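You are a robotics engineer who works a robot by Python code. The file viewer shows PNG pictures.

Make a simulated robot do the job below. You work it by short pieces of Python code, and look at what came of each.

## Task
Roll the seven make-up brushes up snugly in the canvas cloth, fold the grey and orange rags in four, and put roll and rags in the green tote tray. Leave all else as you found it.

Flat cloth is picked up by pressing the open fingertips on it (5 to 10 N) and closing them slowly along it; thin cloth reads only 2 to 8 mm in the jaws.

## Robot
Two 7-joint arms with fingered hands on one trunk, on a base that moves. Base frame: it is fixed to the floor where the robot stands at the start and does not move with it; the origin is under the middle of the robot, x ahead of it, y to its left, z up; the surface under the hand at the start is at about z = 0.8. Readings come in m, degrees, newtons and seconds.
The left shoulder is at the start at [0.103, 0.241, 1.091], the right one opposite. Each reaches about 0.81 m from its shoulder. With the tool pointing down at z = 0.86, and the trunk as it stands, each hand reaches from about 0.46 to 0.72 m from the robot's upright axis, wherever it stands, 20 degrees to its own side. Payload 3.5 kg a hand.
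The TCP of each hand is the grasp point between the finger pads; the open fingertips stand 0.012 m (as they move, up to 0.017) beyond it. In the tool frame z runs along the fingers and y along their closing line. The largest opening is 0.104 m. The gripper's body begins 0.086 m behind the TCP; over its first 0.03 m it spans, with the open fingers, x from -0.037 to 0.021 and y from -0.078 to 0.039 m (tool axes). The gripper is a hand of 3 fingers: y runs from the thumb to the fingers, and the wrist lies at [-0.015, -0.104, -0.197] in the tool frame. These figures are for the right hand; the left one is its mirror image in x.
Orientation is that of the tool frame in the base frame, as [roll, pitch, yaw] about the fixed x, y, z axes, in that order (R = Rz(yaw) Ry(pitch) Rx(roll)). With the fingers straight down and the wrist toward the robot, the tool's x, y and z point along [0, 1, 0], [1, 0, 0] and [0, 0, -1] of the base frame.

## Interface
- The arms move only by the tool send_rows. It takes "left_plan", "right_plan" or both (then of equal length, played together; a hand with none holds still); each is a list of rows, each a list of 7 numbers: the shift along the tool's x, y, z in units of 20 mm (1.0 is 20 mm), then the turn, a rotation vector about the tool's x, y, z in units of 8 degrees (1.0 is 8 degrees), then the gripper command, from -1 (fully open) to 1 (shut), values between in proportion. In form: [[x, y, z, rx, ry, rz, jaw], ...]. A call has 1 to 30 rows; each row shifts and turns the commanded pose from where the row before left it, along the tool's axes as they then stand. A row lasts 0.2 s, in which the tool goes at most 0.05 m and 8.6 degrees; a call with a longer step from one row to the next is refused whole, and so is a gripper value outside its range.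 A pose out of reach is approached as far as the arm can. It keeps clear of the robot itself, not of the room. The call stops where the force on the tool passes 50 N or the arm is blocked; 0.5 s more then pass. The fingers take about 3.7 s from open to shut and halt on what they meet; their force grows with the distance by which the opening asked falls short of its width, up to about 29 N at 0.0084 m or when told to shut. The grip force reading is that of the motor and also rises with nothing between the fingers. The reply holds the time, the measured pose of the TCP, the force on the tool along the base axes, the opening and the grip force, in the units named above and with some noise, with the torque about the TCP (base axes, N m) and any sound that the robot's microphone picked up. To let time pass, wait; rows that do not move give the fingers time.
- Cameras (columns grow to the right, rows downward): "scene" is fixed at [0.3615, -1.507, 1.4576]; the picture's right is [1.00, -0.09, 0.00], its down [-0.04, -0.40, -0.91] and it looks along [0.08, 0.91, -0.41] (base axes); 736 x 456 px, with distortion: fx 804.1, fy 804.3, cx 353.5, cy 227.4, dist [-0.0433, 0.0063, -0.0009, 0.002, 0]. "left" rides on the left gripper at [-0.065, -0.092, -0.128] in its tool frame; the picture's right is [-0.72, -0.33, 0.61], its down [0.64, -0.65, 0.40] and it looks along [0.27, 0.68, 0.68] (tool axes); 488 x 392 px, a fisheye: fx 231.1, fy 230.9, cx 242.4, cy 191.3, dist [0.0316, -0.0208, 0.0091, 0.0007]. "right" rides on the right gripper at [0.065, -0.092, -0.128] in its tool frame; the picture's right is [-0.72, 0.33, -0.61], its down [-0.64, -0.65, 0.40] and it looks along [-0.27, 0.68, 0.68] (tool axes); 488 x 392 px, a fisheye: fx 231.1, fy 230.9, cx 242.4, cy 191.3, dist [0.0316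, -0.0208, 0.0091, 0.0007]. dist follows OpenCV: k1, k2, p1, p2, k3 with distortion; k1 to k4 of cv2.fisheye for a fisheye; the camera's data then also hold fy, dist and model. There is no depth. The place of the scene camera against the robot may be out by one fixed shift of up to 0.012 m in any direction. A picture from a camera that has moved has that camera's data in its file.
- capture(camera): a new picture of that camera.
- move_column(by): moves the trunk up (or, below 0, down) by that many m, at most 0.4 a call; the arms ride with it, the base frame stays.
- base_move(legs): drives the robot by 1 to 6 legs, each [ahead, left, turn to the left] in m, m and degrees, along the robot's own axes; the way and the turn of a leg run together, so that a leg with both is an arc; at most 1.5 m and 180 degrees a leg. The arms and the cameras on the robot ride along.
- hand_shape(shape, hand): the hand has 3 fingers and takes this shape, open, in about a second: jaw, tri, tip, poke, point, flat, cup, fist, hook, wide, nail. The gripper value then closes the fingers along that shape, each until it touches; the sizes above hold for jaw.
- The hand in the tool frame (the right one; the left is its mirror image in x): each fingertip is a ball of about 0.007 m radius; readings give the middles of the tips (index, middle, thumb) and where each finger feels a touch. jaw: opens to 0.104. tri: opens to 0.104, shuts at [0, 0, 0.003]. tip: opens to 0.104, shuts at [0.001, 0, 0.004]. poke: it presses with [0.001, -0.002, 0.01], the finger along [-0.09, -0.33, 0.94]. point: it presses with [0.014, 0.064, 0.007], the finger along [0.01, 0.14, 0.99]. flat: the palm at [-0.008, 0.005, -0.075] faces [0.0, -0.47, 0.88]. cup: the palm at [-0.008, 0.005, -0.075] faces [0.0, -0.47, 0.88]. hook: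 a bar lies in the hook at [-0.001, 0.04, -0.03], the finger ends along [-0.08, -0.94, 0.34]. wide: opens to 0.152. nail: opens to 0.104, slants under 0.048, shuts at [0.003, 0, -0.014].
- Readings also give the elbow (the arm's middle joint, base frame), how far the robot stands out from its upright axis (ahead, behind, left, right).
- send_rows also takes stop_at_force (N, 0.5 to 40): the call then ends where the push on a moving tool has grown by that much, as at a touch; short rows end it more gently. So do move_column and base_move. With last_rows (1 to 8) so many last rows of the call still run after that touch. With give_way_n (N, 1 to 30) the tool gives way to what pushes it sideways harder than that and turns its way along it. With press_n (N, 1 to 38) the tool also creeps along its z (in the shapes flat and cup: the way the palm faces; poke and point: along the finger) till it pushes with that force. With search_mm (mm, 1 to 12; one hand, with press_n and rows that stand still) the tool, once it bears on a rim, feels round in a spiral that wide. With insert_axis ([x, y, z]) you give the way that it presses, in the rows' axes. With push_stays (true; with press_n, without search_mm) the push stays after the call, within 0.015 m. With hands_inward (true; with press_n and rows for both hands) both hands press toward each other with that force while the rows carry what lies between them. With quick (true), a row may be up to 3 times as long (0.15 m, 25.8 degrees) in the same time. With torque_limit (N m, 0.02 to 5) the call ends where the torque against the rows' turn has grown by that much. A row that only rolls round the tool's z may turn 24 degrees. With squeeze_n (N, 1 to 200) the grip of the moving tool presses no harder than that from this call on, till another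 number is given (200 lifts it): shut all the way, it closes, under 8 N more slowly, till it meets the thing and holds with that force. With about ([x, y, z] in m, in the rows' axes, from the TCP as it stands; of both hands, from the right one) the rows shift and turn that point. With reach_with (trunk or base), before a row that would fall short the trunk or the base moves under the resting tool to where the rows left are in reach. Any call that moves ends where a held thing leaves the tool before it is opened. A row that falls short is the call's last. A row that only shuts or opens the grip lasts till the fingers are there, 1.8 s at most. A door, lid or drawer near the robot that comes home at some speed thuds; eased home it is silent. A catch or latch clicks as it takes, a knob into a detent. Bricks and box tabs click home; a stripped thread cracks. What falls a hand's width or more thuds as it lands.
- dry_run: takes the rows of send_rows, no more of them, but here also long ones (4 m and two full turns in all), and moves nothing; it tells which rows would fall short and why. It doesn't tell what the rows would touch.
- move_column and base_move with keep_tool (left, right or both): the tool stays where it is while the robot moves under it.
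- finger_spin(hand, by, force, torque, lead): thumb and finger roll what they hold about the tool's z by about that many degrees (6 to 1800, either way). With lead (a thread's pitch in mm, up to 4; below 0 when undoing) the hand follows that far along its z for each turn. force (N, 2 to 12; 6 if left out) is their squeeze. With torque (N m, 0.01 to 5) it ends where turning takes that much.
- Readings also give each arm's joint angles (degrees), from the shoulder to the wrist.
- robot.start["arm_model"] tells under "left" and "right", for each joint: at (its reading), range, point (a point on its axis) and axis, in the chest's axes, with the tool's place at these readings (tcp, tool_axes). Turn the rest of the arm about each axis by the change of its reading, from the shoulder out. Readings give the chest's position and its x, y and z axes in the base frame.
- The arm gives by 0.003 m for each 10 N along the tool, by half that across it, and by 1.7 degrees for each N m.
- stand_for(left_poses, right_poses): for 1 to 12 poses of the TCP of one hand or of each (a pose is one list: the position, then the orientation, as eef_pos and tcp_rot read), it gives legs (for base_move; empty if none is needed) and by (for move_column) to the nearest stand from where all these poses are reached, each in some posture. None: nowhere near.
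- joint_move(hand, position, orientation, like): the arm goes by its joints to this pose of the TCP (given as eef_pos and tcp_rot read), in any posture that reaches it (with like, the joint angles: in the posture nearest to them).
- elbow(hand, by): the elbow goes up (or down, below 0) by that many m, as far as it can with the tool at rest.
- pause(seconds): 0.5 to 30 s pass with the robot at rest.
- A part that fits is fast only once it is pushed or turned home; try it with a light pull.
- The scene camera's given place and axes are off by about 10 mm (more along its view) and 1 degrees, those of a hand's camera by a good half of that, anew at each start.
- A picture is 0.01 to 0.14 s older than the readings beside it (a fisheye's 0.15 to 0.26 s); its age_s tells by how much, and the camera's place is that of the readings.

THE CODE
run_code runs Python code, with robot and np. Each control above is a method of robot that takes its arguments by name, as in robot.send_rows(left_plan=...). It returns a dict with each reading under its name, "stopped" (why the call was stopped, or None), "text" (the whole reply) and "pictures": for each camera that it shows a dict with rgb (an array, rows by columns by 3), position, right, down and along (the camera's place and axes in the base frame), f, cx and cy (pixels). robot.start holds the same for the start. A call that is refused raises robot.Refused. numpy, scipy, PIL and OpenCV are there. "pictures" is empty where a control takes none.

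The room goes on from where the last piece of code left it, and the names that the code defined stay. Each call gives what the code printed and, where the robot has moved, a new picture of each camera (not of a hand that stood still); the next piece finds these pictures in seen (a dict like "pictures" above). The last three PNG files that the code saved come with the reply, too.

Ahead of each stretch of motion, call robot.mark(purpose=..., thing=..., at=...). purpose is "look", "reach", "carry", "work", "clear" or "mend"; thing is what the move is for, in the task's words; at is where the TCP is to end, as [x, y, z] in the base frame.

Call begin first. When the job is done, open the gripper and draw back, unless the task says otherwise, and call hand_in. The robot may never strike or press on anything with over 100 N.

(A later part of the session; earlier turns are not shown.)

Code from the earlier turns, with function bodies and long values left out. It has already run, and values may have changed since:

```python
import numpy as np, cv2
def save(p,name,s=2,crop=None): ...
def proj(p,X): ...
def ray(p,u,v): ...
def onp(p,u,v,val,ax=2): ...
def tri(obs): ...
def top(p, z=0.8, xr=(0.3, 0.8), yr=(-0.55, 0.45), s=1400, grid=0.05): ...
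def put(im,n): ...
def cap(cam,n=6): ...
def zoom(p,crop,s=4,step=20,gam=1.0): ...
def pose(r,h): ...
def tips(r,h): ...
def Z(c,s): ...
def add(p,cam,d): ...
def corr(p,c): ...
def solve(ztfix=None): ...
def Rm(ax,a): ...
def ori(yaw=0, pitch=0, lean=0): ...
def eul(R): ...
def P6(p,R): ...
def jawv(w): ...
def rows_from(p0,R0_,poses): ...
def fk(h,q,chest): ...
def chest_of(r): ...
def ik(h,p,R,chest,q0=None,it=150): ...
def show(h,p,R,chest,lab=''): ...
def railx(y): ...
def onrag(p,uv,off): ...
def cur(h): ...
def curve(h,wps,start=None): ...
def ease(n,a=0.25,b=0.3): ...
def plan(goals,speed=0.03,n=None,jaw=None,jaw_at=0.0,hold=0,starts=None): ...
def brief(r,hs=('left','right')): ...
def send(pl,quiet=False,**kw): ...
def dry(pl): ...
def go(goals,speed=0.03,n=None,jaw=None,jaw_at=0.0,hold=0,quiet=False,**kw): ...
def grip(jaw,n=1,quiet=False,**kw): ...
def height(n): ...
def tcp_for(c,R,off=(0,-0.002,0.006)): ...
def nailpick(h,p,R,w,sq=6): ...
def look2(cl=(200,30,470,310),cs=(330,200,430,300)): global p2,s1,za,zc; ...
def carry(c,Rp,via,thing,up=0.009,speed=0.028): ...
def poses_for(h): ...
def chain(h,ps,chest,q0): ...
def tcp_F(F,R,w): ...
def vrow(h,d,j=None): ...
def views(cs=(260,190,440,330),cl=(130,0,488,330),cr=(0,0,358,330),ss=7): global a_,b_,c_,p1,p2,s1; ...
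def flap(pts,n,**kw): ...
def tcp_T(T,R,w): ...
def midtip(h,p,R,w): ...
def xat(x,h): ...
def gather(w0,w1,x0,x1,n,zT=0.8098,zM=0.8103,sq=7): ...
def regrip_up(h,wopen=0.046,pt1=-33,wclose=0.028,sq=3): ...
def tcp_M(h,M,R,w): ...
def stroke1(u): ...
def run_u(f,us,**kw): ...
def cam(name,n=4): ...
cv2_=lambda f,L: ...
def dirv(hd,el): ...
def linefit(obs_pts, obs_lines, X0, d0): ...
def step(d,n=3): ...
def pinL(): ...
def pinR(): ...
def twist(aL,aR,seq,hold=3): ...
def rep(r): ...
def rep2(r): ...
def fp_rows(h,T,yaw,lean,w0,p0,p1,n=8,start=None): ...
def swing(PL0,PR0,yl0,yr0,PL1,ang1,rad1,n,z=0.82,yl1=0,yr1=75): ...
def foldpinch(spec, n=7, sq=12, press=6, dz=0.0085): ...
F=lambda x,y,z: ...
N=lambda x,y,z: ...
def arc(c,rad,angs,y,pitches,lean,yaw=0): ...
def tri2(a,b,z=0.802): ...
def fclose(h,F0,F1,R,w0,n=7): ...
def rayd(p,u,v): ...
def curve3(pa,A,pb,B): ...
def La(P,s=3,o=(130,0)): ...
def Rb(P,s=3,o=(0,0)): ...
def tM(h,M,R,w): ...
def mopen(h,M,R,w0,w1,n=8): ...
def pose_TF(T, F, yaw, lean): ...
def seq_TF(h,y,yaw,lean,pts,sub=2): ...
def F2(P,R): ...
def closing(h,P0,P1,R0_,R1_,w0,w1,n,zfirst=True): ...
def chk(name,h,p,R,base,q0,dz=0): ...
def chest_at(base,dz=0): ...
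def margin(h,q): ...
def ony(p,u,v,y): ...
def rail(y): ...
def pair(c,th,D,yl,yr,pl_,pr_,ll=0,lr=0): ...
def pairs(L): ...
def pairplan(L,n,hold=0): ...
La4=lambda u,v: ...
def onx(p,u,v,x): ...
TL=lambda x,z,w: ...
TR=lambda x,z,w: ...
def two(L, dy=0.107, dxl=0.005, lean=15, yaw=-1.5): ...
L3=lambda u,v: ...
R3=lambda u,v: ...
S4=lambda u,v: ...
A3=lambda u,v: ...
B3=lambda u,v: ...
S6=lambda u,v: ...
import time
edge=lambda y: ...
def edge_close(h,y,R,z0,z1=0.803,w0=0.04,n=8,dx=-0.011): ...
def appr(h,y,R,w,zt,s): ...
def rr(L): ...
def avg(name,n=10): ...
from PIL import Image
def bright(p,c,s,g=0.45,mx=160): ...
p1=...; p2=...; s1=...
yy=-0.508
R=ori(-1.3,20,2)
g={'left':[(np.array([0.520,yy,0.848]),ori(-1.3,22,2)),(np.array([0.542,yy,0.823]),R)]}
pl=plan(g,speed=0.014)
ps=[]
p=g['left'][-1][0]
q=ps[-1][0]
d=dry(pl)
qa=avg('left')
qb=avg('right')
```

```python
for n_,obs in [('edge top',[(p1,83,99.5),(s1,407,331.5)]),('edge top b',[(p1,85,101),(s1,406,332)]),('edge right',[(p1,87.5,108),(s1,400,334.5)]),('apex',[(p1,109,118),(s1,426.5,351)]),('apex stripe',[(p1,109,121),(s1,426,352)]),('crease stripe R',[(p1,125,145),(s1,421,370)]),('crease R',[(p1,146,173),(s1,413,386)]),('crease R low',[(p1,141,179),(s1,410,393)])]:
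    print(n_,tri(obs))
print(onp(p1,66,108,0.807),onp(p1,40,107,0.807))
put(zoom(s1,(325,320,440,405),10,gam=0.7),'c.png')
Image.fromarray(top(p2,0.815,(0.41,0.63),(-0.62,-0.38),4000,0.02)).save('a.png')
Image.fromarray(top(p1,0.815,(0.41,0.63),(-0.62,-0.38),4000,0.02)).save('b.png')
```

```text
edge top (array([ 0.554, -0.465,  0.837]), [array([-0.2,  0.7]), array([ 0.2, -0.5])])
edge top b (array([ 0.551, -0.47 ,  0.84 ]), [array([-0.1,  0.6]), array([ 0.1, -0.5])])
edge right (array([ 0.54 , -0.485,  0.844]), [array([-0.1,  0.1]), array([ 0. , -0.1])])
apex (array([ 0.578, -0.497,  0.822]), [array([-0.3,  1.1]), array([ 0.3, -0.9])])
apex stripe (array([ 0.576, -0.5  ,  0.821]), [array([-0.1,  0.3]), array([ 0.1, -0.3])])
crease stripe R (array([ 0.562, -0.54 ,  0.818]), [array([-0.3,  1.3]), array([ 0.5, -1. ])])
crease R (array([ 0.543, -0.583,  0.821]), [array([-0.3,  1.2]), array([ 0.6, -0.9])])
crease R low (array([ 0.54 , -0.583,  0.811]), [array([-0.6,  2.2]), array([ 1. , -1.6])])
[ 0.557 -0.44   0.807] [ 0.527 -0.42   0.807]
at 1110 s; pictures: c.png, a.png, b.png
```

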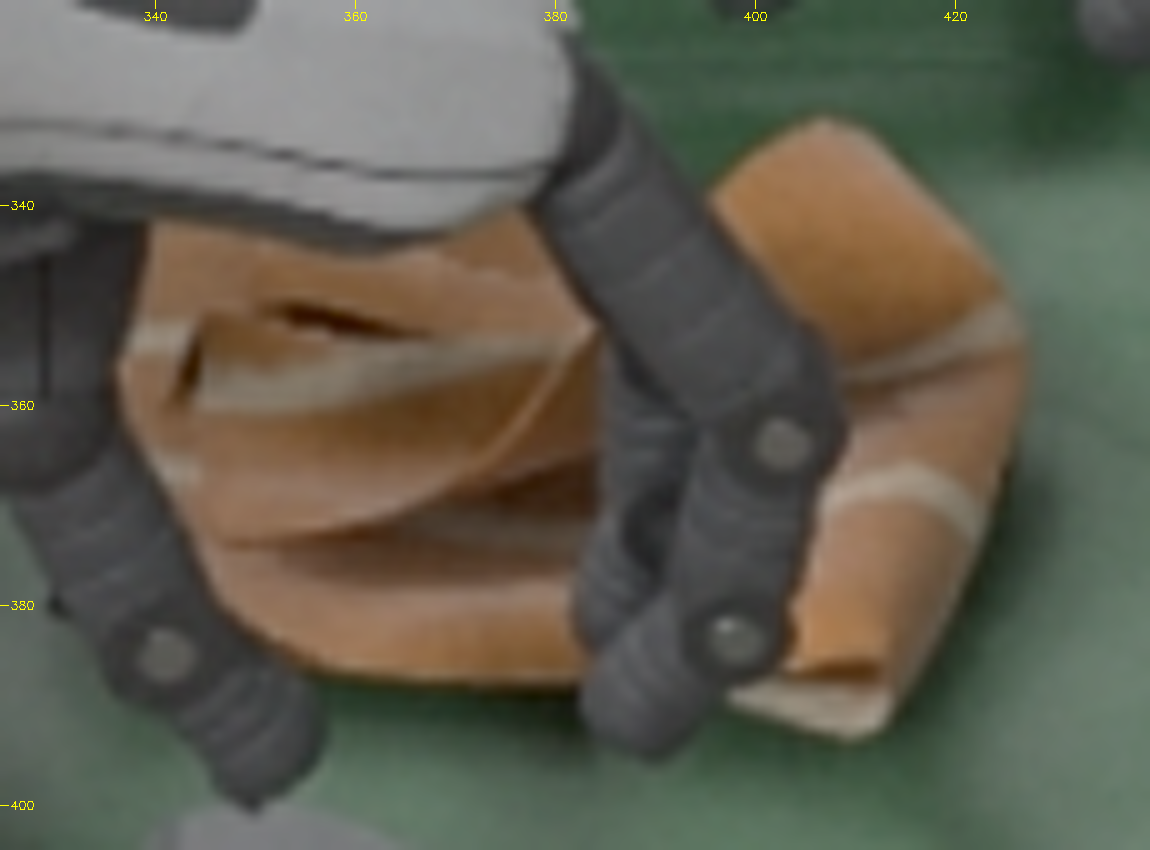

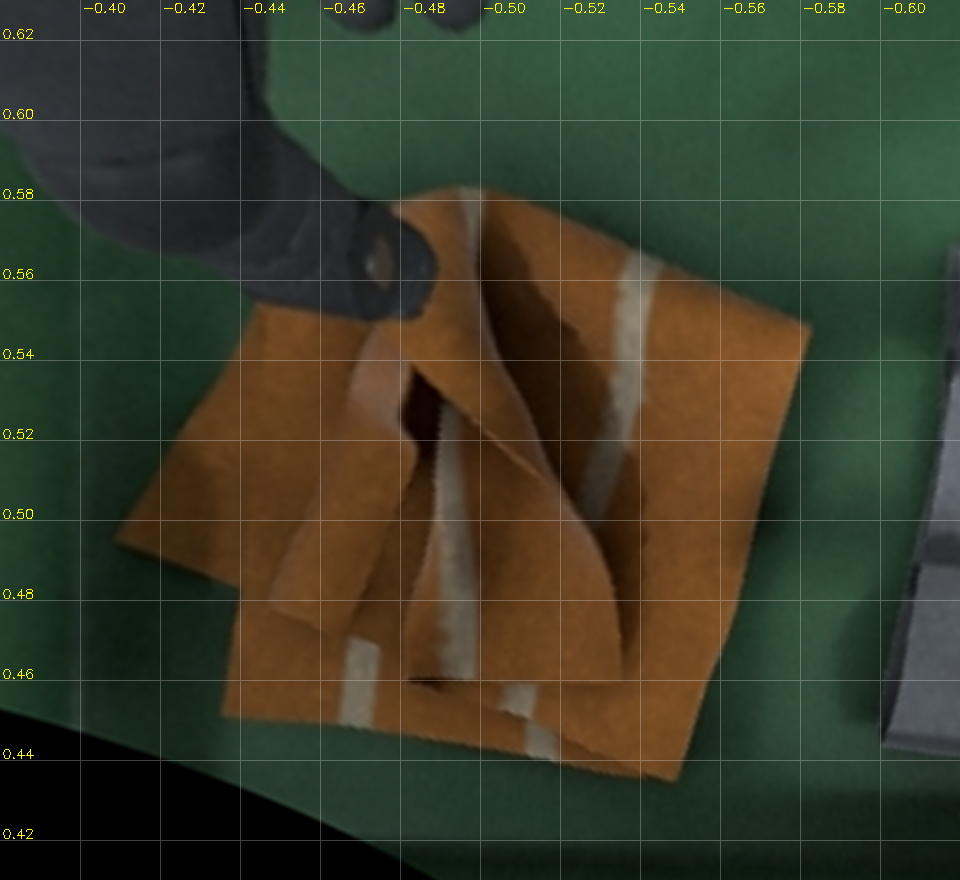

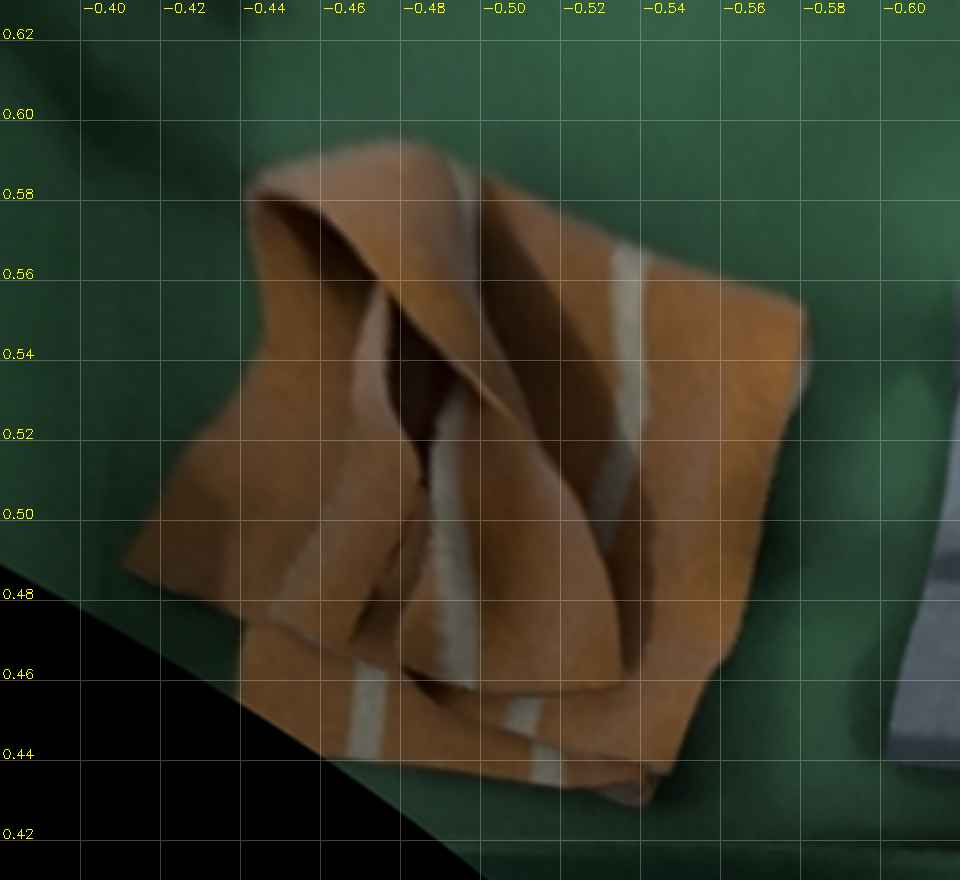

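```python
RH=ori(52,5,0);PH=np.array([0.561,-0.484,0.826])
g={'left':[(np.array([0.562,-0.490,0.878]),ori(40,7,1)),(PH+[0,0,0.03],RH),(PH,RH)]}
pl=plan(g,speed=0.016,hold=1,jaw={'left':jawv(0.06)})
d=dry(pl)
if 'every row is in reach' in d:
    robot.mark(purpose='mend',thing='orange rag',at=[float(v) for v in PH])
    r=send(pl,squeeze_n=11)
    print(tips(r,'left'))
    s1=cam('scene');p2=cam('left');p1=cam('right')
    put(zoom(p1,(0,50,200,230),5,gam=0.6),'a.png');put(zoom(p2,(150,150,400,392),4,gam=0.6),'b.png');put(zoom(s1,(325,280,470,410),7,gam=0.7),'c.png')
```

```text
23 rows: every row is in reach
left fingertips at the last pose, as now bent (base frame): [[0.582, -0.467, 0.82], [0.568, -0.456, 0.82], [0.545, -0.504, 0.825]]
t=1115.3 stopped=None
 l p=[ 0.561 -0.483  0.826] rot=[-175.0, 0.1, 142.0] F=[-0.4, 0.4, -0.3] open=0.0577 ff=0.0 q=[ 76  -4 -88  52  41 -91 112]
 extra {"left joints allow a turn about the tool's z of": [90.0, -20.0]}
[[ 0.588 -0.459  0.819]
 [ 0.575 -0.449  0.819]
 [ 0.538 -0.512  0.827]]
at 1115 s; pictures: scene, left, a.png, b.png, c.png
```

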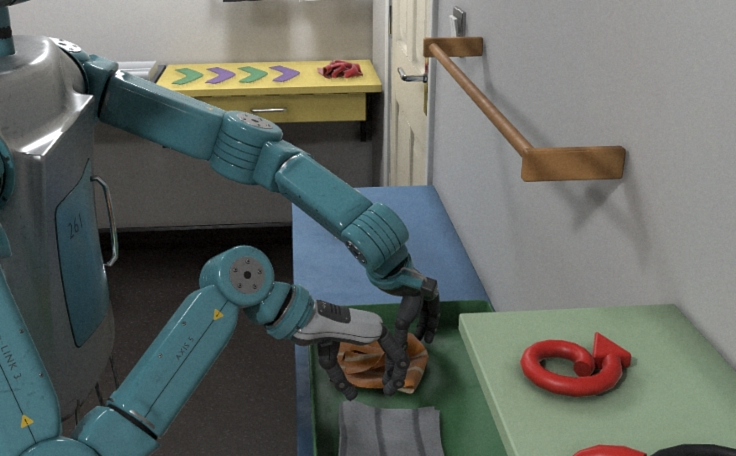

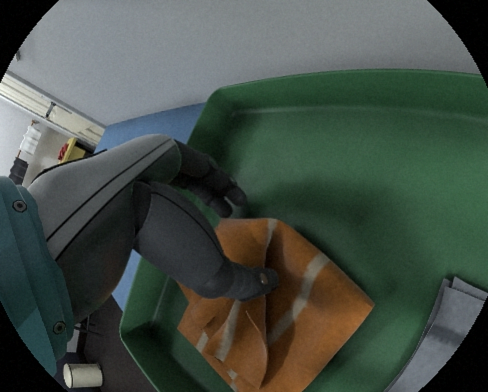

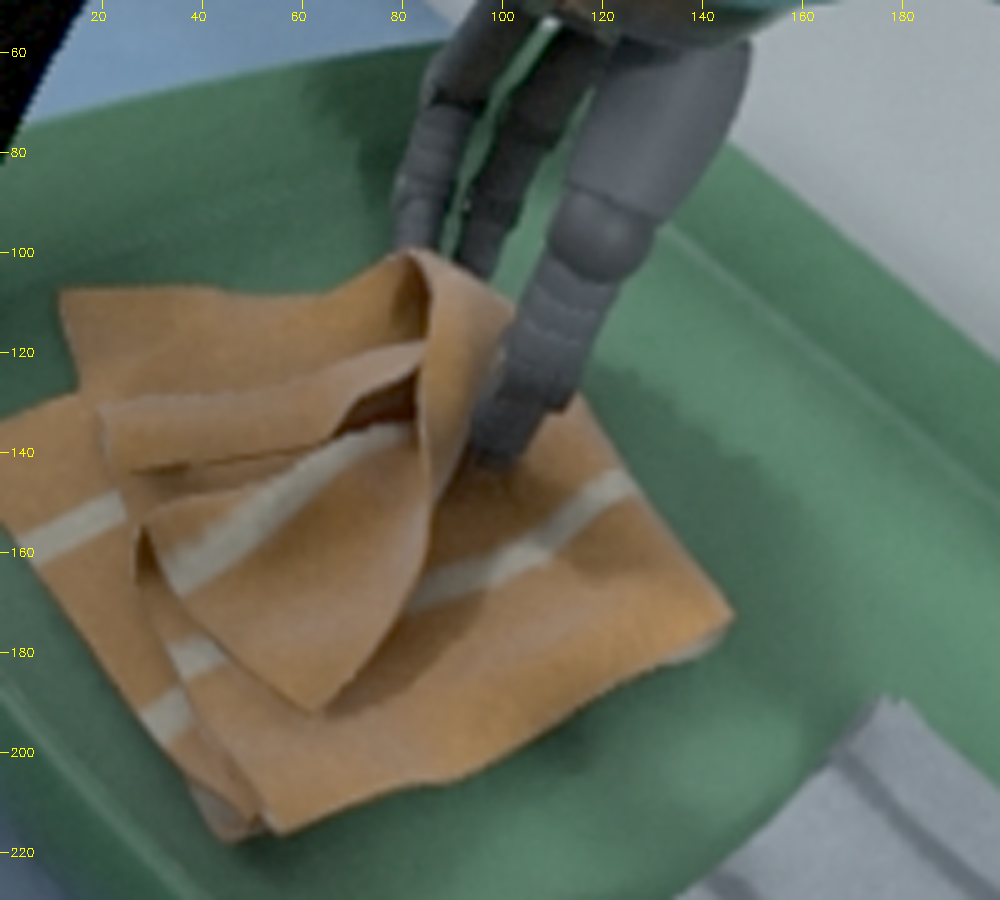

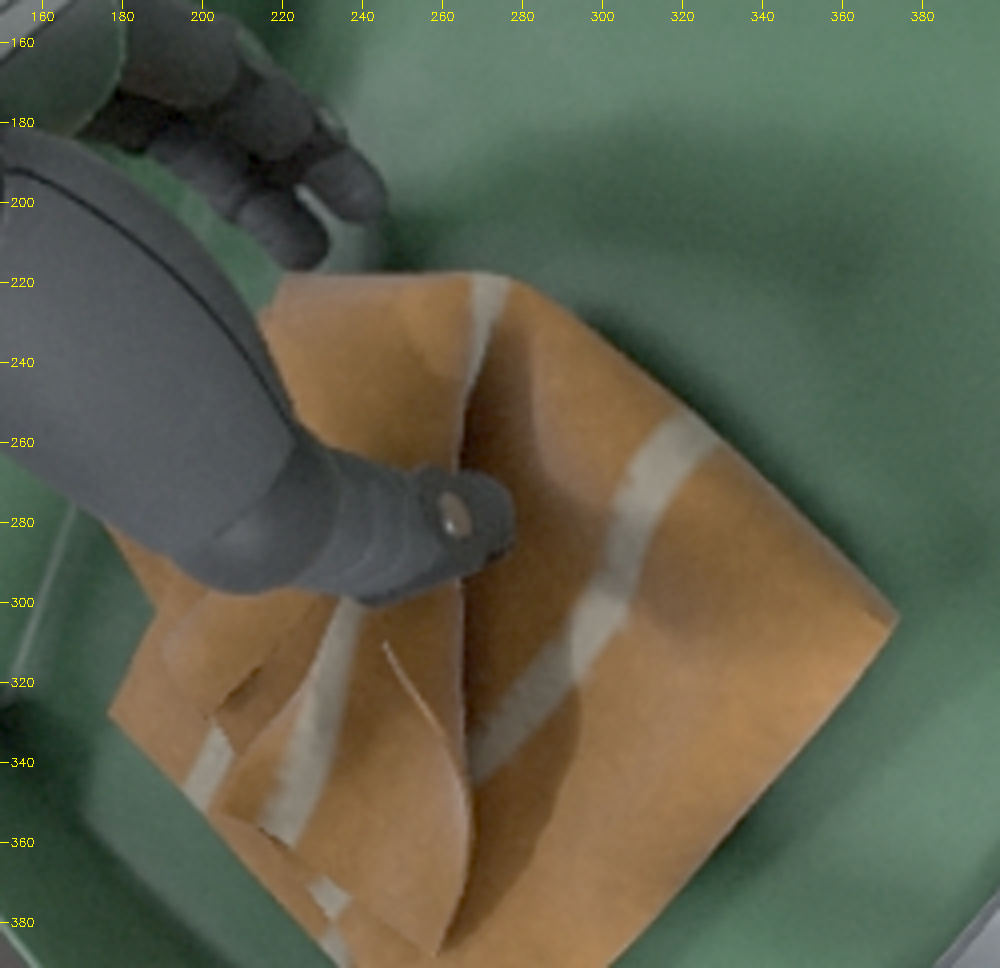

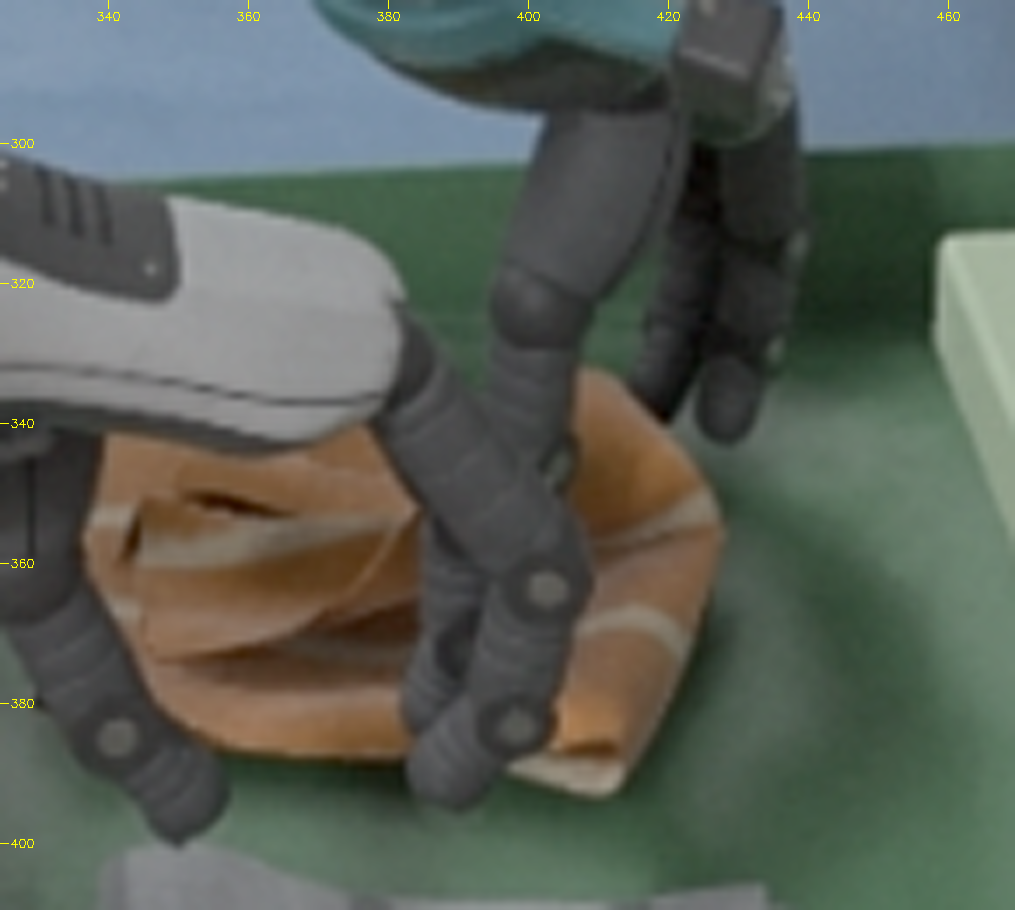

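```python
p,R=cur('left')
ps=closing('left',p,(0.566,-0.478,0.825),R,R,0.058,0.0,11,zfirst=False)
ps[-1]=(ps[-1][0],R,1.0);ps+=[ps[-1]]*2
r=send({'left_plan':rows_from(p,R,ps)},squeeze_n=11)
if not r['stopped']:
    pl=plan({'left':[(np.array([0.576,-0.474,0.84]),ori(20,5,8)),(np.array([0.582,-0.470,0.852]),ori(-12,5,18))]},speed=0.02,hold=1)
    d=dry(pl)
    if 'every row is in reach' in d: r=send(pl,squeeze_n=11)
s1=cam('scene');p2=cam('left');p1=cam('right')
put(zoom(p1,(0,50,200,230),5,gam=0.6),'a.png');put(zoom(p2,(150,130,420,392),4,gam=0.6),'b.png');put(zoom(s1,(325,280,470,410),7,gam=0.7),'c.png')
```

```text
t=1118.8 stopped=None
 l p=[ 0.566 -0.478  0.825] rot=[-175.0, 0.1, 142.0] F=[-0.1, 0.6, 0.0] open=0.0126 ff=10.8 q=[ 76  -4 -88  51  41 -90 111]
 extra {'left_mean force': [-0.08, 0.61, 0.15], 'right_mean force': [1.22, -0.16, 1.27], "left joints allow a turn about the tool's z of": [90.0, -10.0]}
20 rows: every row is in reach
left fingertips at the last pose, as now bent (base frame): [[0.59, -0.477, 0.85], [0.594, -0.462, 0.845], [0.576, -0.469, 0.853]]
t=1123.3 stopped=None
 l p=[ 0.582 -0.469  0.852] rot=[-175.0, 18.0, 79.6] F=[0.2, 0.7, -1.4] open=0.0096 ff=11.4 q=[ 78  24 -88  74  63 -45  51]
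 extra {"left joints allow a turn about the tool's z of": [60.0, -80.0]}
at 1123 s; pictures: scene, left, a.png, b.png, c.png
```

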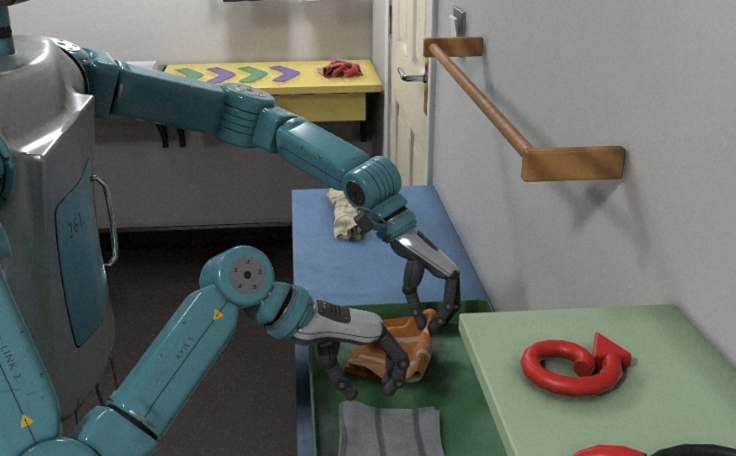

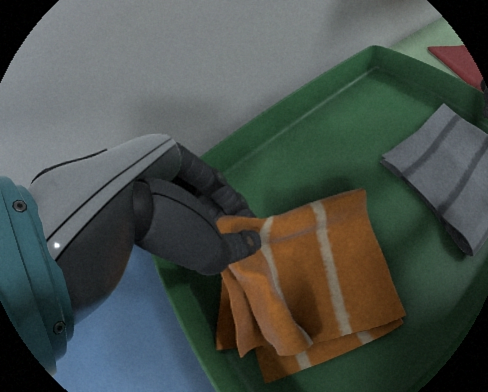

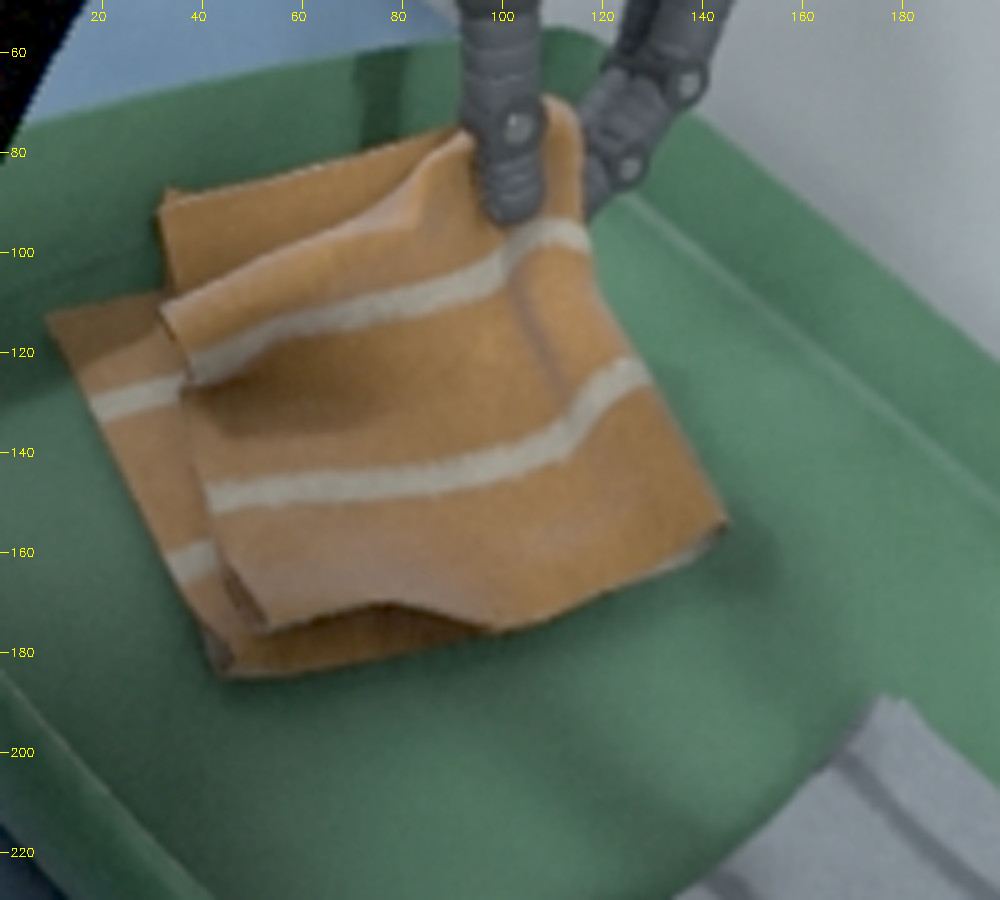

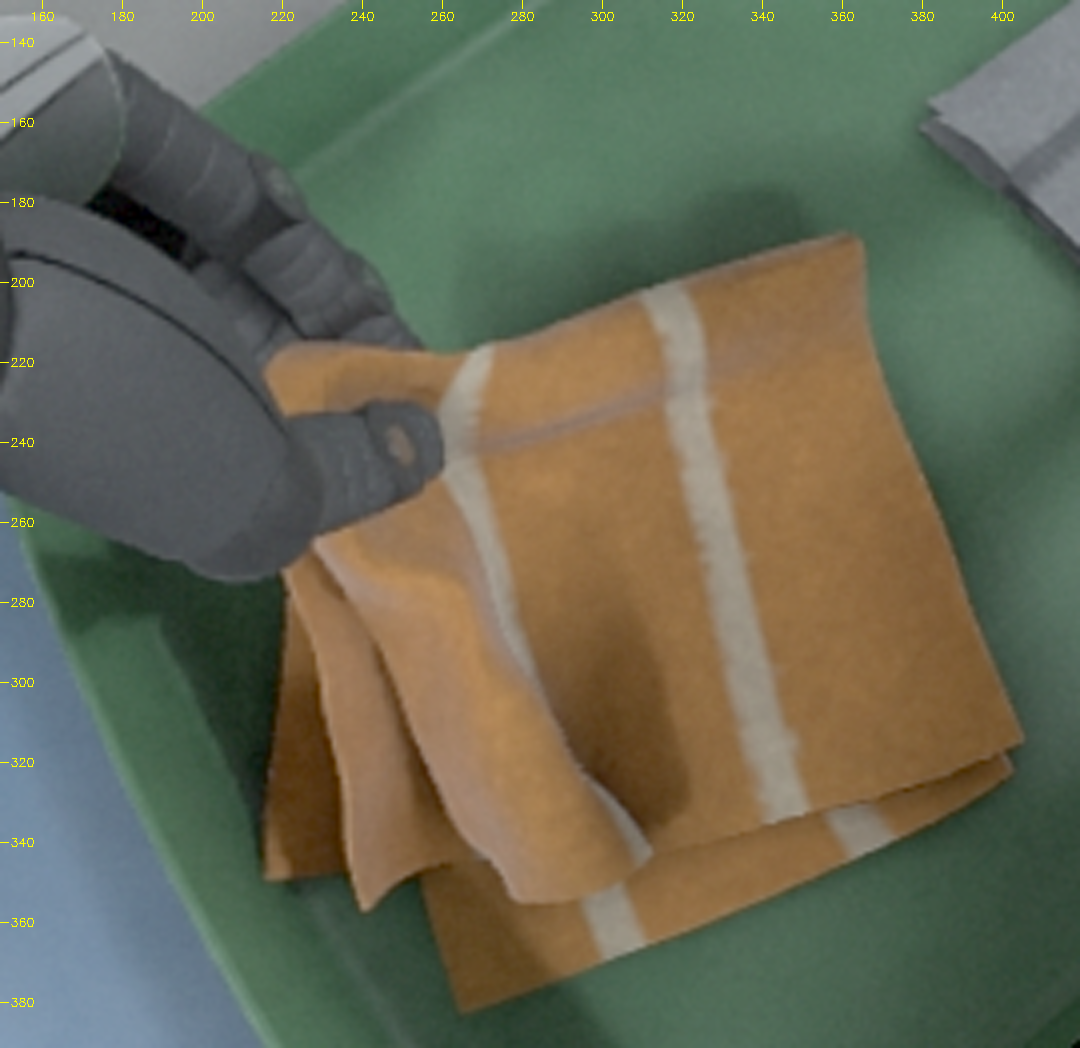

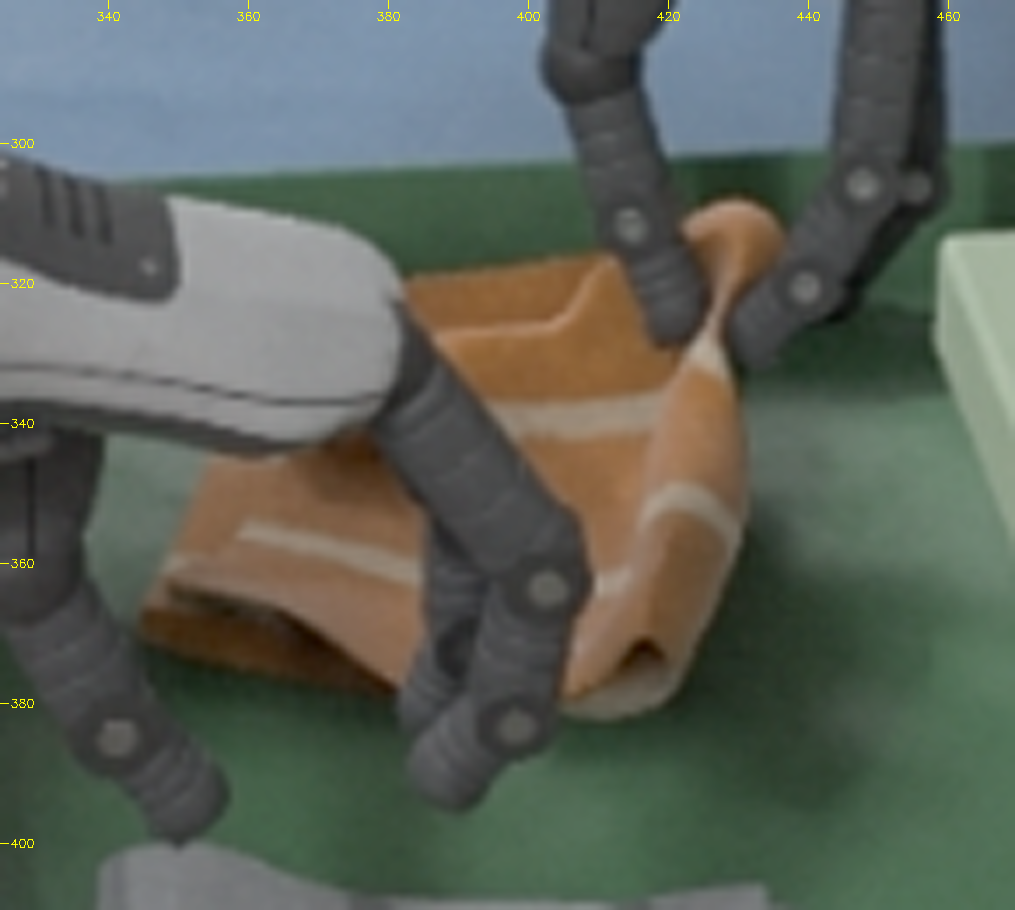

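```python
for n_,obs in [('crease R top',[(p2,363,189),(p1,144.5,154),(s1,417.5,371.5)]),('crease stripe R',[(p2,316,201),(p1,128,123),(s1,426,350)]),('near R top',[(p2,405,314),(p1,53,175)]),('near R low',[(p2,402,322),(p1,45,185)]),('3 L',[(p2,266,382),(p1,9,113)]),('2 L',[(p2,241,357),(p1,32,91)]),('4 L',[(p2,216,349),(p1,33,87)]),('arch',[(p2,280,354),(p1,32,111)])]:
    print(n_,tri(obs))
print(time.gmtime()[3:5])
```

```text
crease R top (array([ 0.553, -0.567,  0.834]), [array([2. , 0.9]), array([-0.9,  0.5]), array([ 1.7, -0.8])])
crease stripe R (array([ 0.571, -0.527,  0.842]), [array([0.2, 1.6]), array([0.8, 0.1]), array([ 0.3, -0.4])])
near R top (array([ 0.463, -0.519,  0.822]), [array([-0.1,  1.5]), array([1.2, 0.1])])
near R low (array([ 0.457, -0.516,  0.809]), [array([-0.2,  2.1]), array([1.7, 0.1])])
3 L (array([ 0.489, -0.407,  0.805]), [array([-0.3,  0.8]), array([0.5, 0.2])])
2 L (array([ 0.516, -0.411,  0.828]), [array([-0.,  0.]), array([ 0., -0.])])
4 L (array([ 0.533, -0.392,  0.818]), [array([-0.2,  0.6]), array([0.4, 0.1])])
arch (array([ 0.502, -0.434,  0.82 ]), [array([-0. ,  0.2]), array([0.1, 0. ])])
(1, 17)
at 1123 s; pictures: none, as the robot has not moved
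```

```python
RR=ori(-15,5,-25);PR=np.array([0.557,-0.556,0.827])
g={'right':[(PR+np.array([-0.012,-0.035,0.05]),ori(-12,1,-20)),(PR-RR[:,2]*0.025,RR),(PR,RR)]}
pl=plan(g,speed=0.018,hold=1,jaw={'right':jawv(0.04)})
d=dry(pl)
if 'every row is in reach' in d:
    r=send(pl,squeeze_n=11)
    print(tips(r,'right'))
    s1=cam('scene');p2=cam('left');p1=cam('right')
    put(zoom(p1,(60,120,330,392),4,gam=0.6),'a.png');put(zoom(p2,(150,100,440,392),4,gam=0.6),'b.png');put(zoom(s1,(325,280,470,410),7,gam=0.7),'c.png')
```

```text
14 rows: every row is in reach
right fingertips at the last pose, as now bent (base frame): [[0.58, -0.554, 0.823], [0.575, -0.569, 0.816], [0.534, -0.548, 0.826]]
t=1126.3 stopped=None
 r p=[ 0.556 -0.556  0.826] rot=[-174.4, -24.8, 72.7] F=[0.9, 0.3, 2.5] open=0.0381 ff=0.2 q=[ 41  11 -41  87  14 -69  66]
 extra {"right joints allow a turn about the tool's z of": [90.0, -110.0]}
[[ 0.584 -0.556  0.822]
 [ 0.58  -0.57   0.816]
 [ 0.53  -0.547  0.826]]
at 1126 s; pictures: scene, right, a.png, b.png, c.png
```

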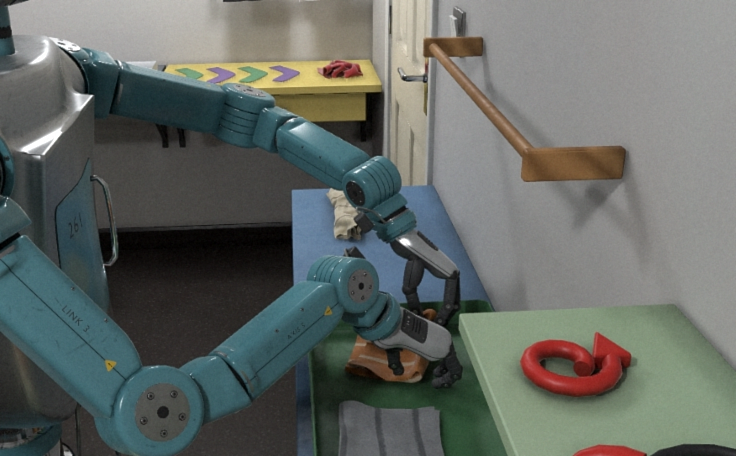

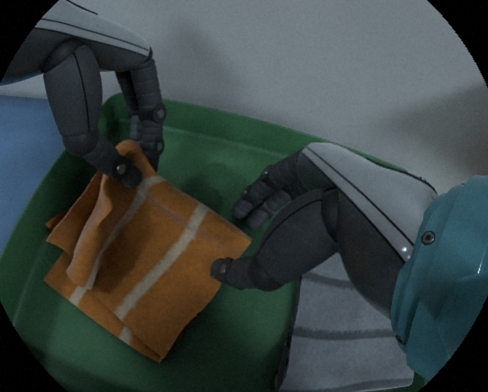

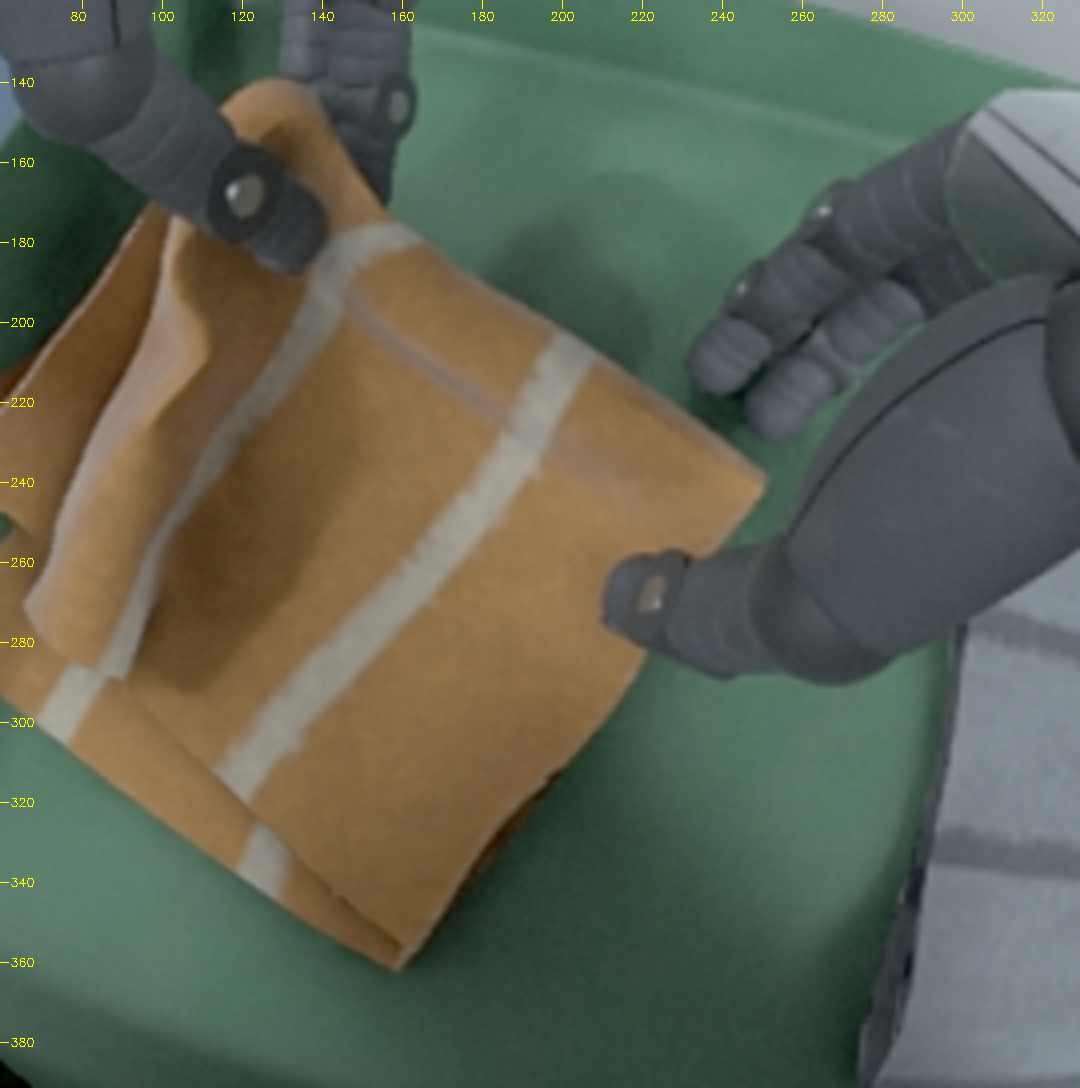

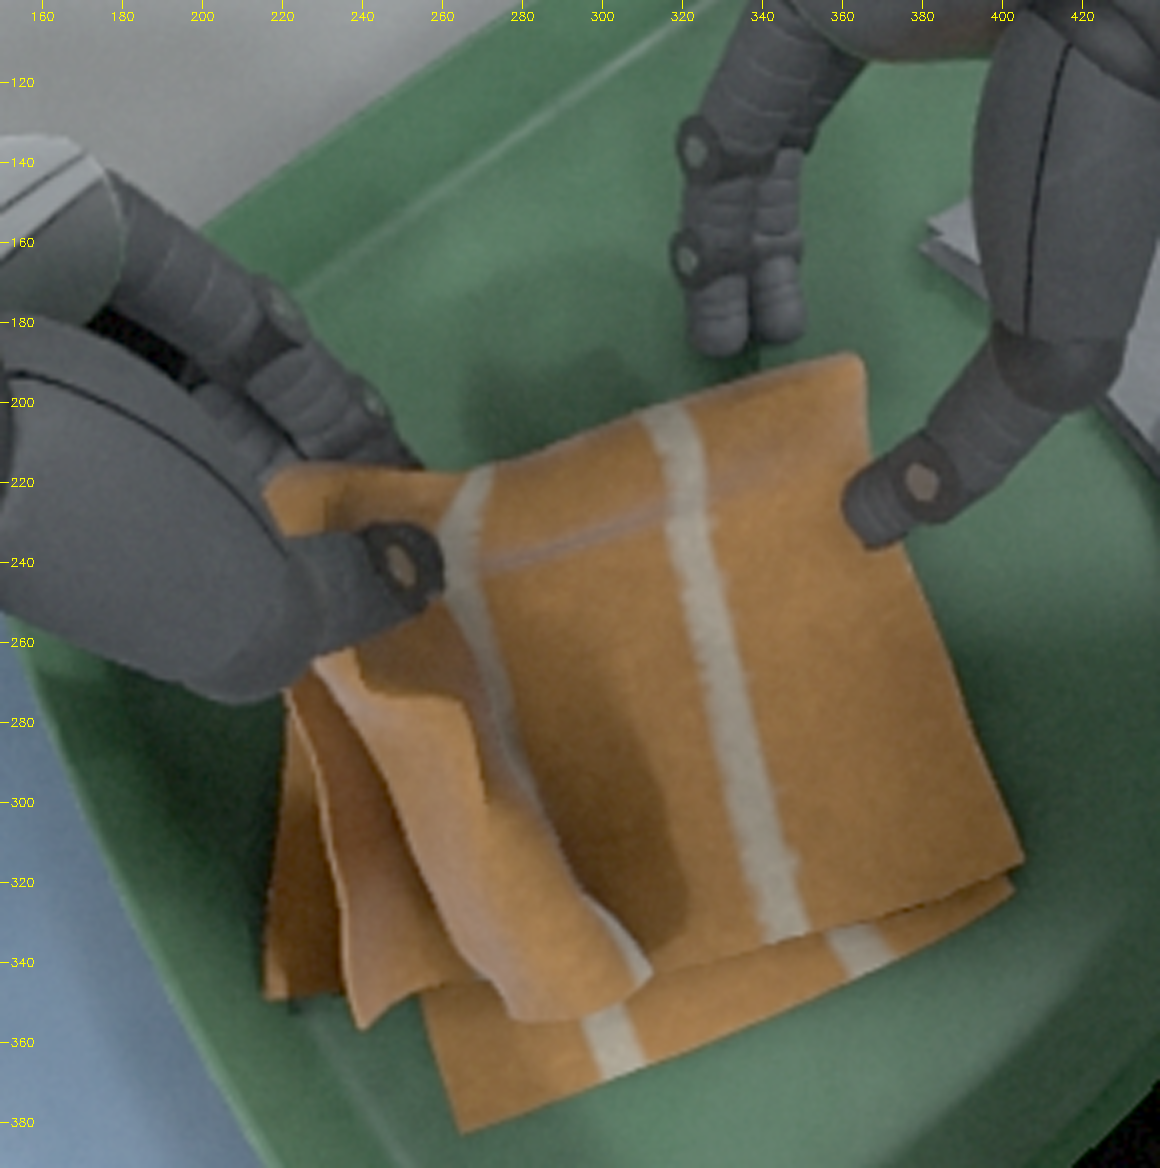

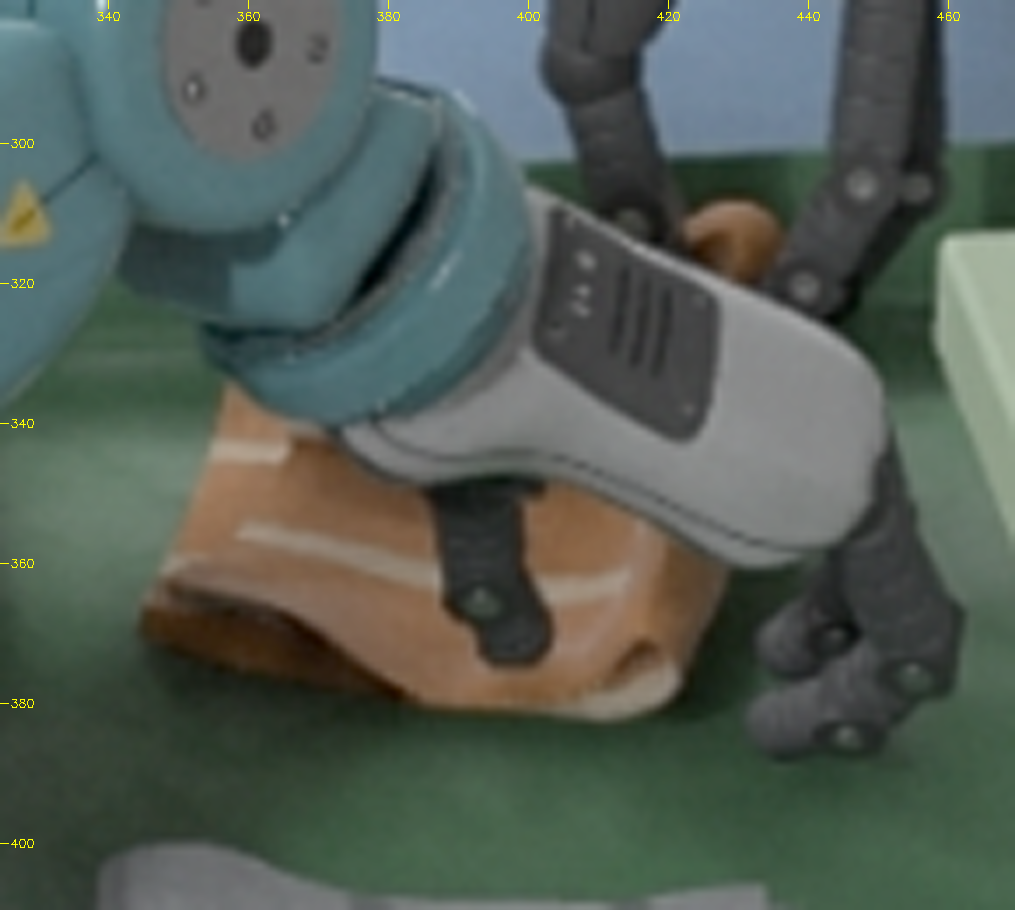

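```python
p,R=cur('right')
ps=closing('right',p,(0.559,-0.556,0.826),R,R,0.038,0.0,8,zfirst=False)
ps[-1]=(ps[-1][0],R,1.0);ps+=[ps[-1]]*2
r=send({'right_plan':rows_from(p,R,ps)},squeeze_n=11)
if not r['stopped']:
    g={'left':[(np.array([0.584,-0.473,0.90]),ori(-7,0,20)),(np.array([0.603,-0.475,0.955]),ori(-1.3,-5,22))],
       'right':[(np.array([0.573,-0.564,0.89]),ori(-8,0,-22)),(np.array([0.601,-0.567,0.953]),ori(-1.3,-5,-19))]}
    pl=plan(g,speed=0.018,hold=2)
    d=dry(pl)
    if 'every row is in reach' in d: r=send(pl,squeeze_n=11)
s1=cam('scene');p2=cam('left');p1=cam('right')
put(zoom(p1,(60,120,330,392),4,gam=0.6),'a.png');put(zoom(p2,(150,100,440,392),4,gam=0.6),'b.png');put(zoom(s1,(345,240,490,410),6,gam=0.7),'c.png')
```

```text
t=1130.5 stopped=None
 r p=[ 0.559 -0.556  0.827] rot=[-174.5, -24.8, 72.8] F=[1.1, 0.2, 1.5] open=0.0107 ff=10.8 q=[ 41  10 -41  86  14 -69  66]
 extra {'left_mean force': [0.37, 1.11, -0.92], 'right_mean force': [1.01, 0.14, 1.61], "right joints allow a turn about the tool's z of": [90.0, -110.0]}
12 rows: every row is in reach
left fingertips at the last pose, as now bent (base frame): [[0.613, -0.482, 0.955], [0.614, -0.466, 0.949], [0.597, -0.476, 0.954]]
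right fingertips at the last pose, as now bent (base frame): [[0.612, -0.56, 0.953], [0.612, -0.576, 0.947], [0.595, -0.565, 0.952]]
t=1133.0 stopped=None
 l p=[ 0.603 -0.475  0.955] rot=[174.6, 21.5, 86.7] F=[0.6, 1.6, 0.0] open=0.0092 ff=10.9 q=[ 83  28 -83  88  47 -52  74]
 r p=[ 0.602 -0.567  0.953] rot=[174.9, -19.2, 90.4] F=[0.6, 1.4, 1.6] open=0.0096 ff=10.8 q=[ 56  13 -40  88  24 -75  49]
 extra {'left_mean force': [0.56, 1.68, -0.16], 'right_mean force': [0.8, 1.28, 1.71], "left joints allow a turn about the tool's z of": [30.0, -90.0], "right joints allow a turn about the tool's z of": [90.0, -100.0]}
at 1134 s; pictures: scene, right, left, a.png, b.png, c.png
```

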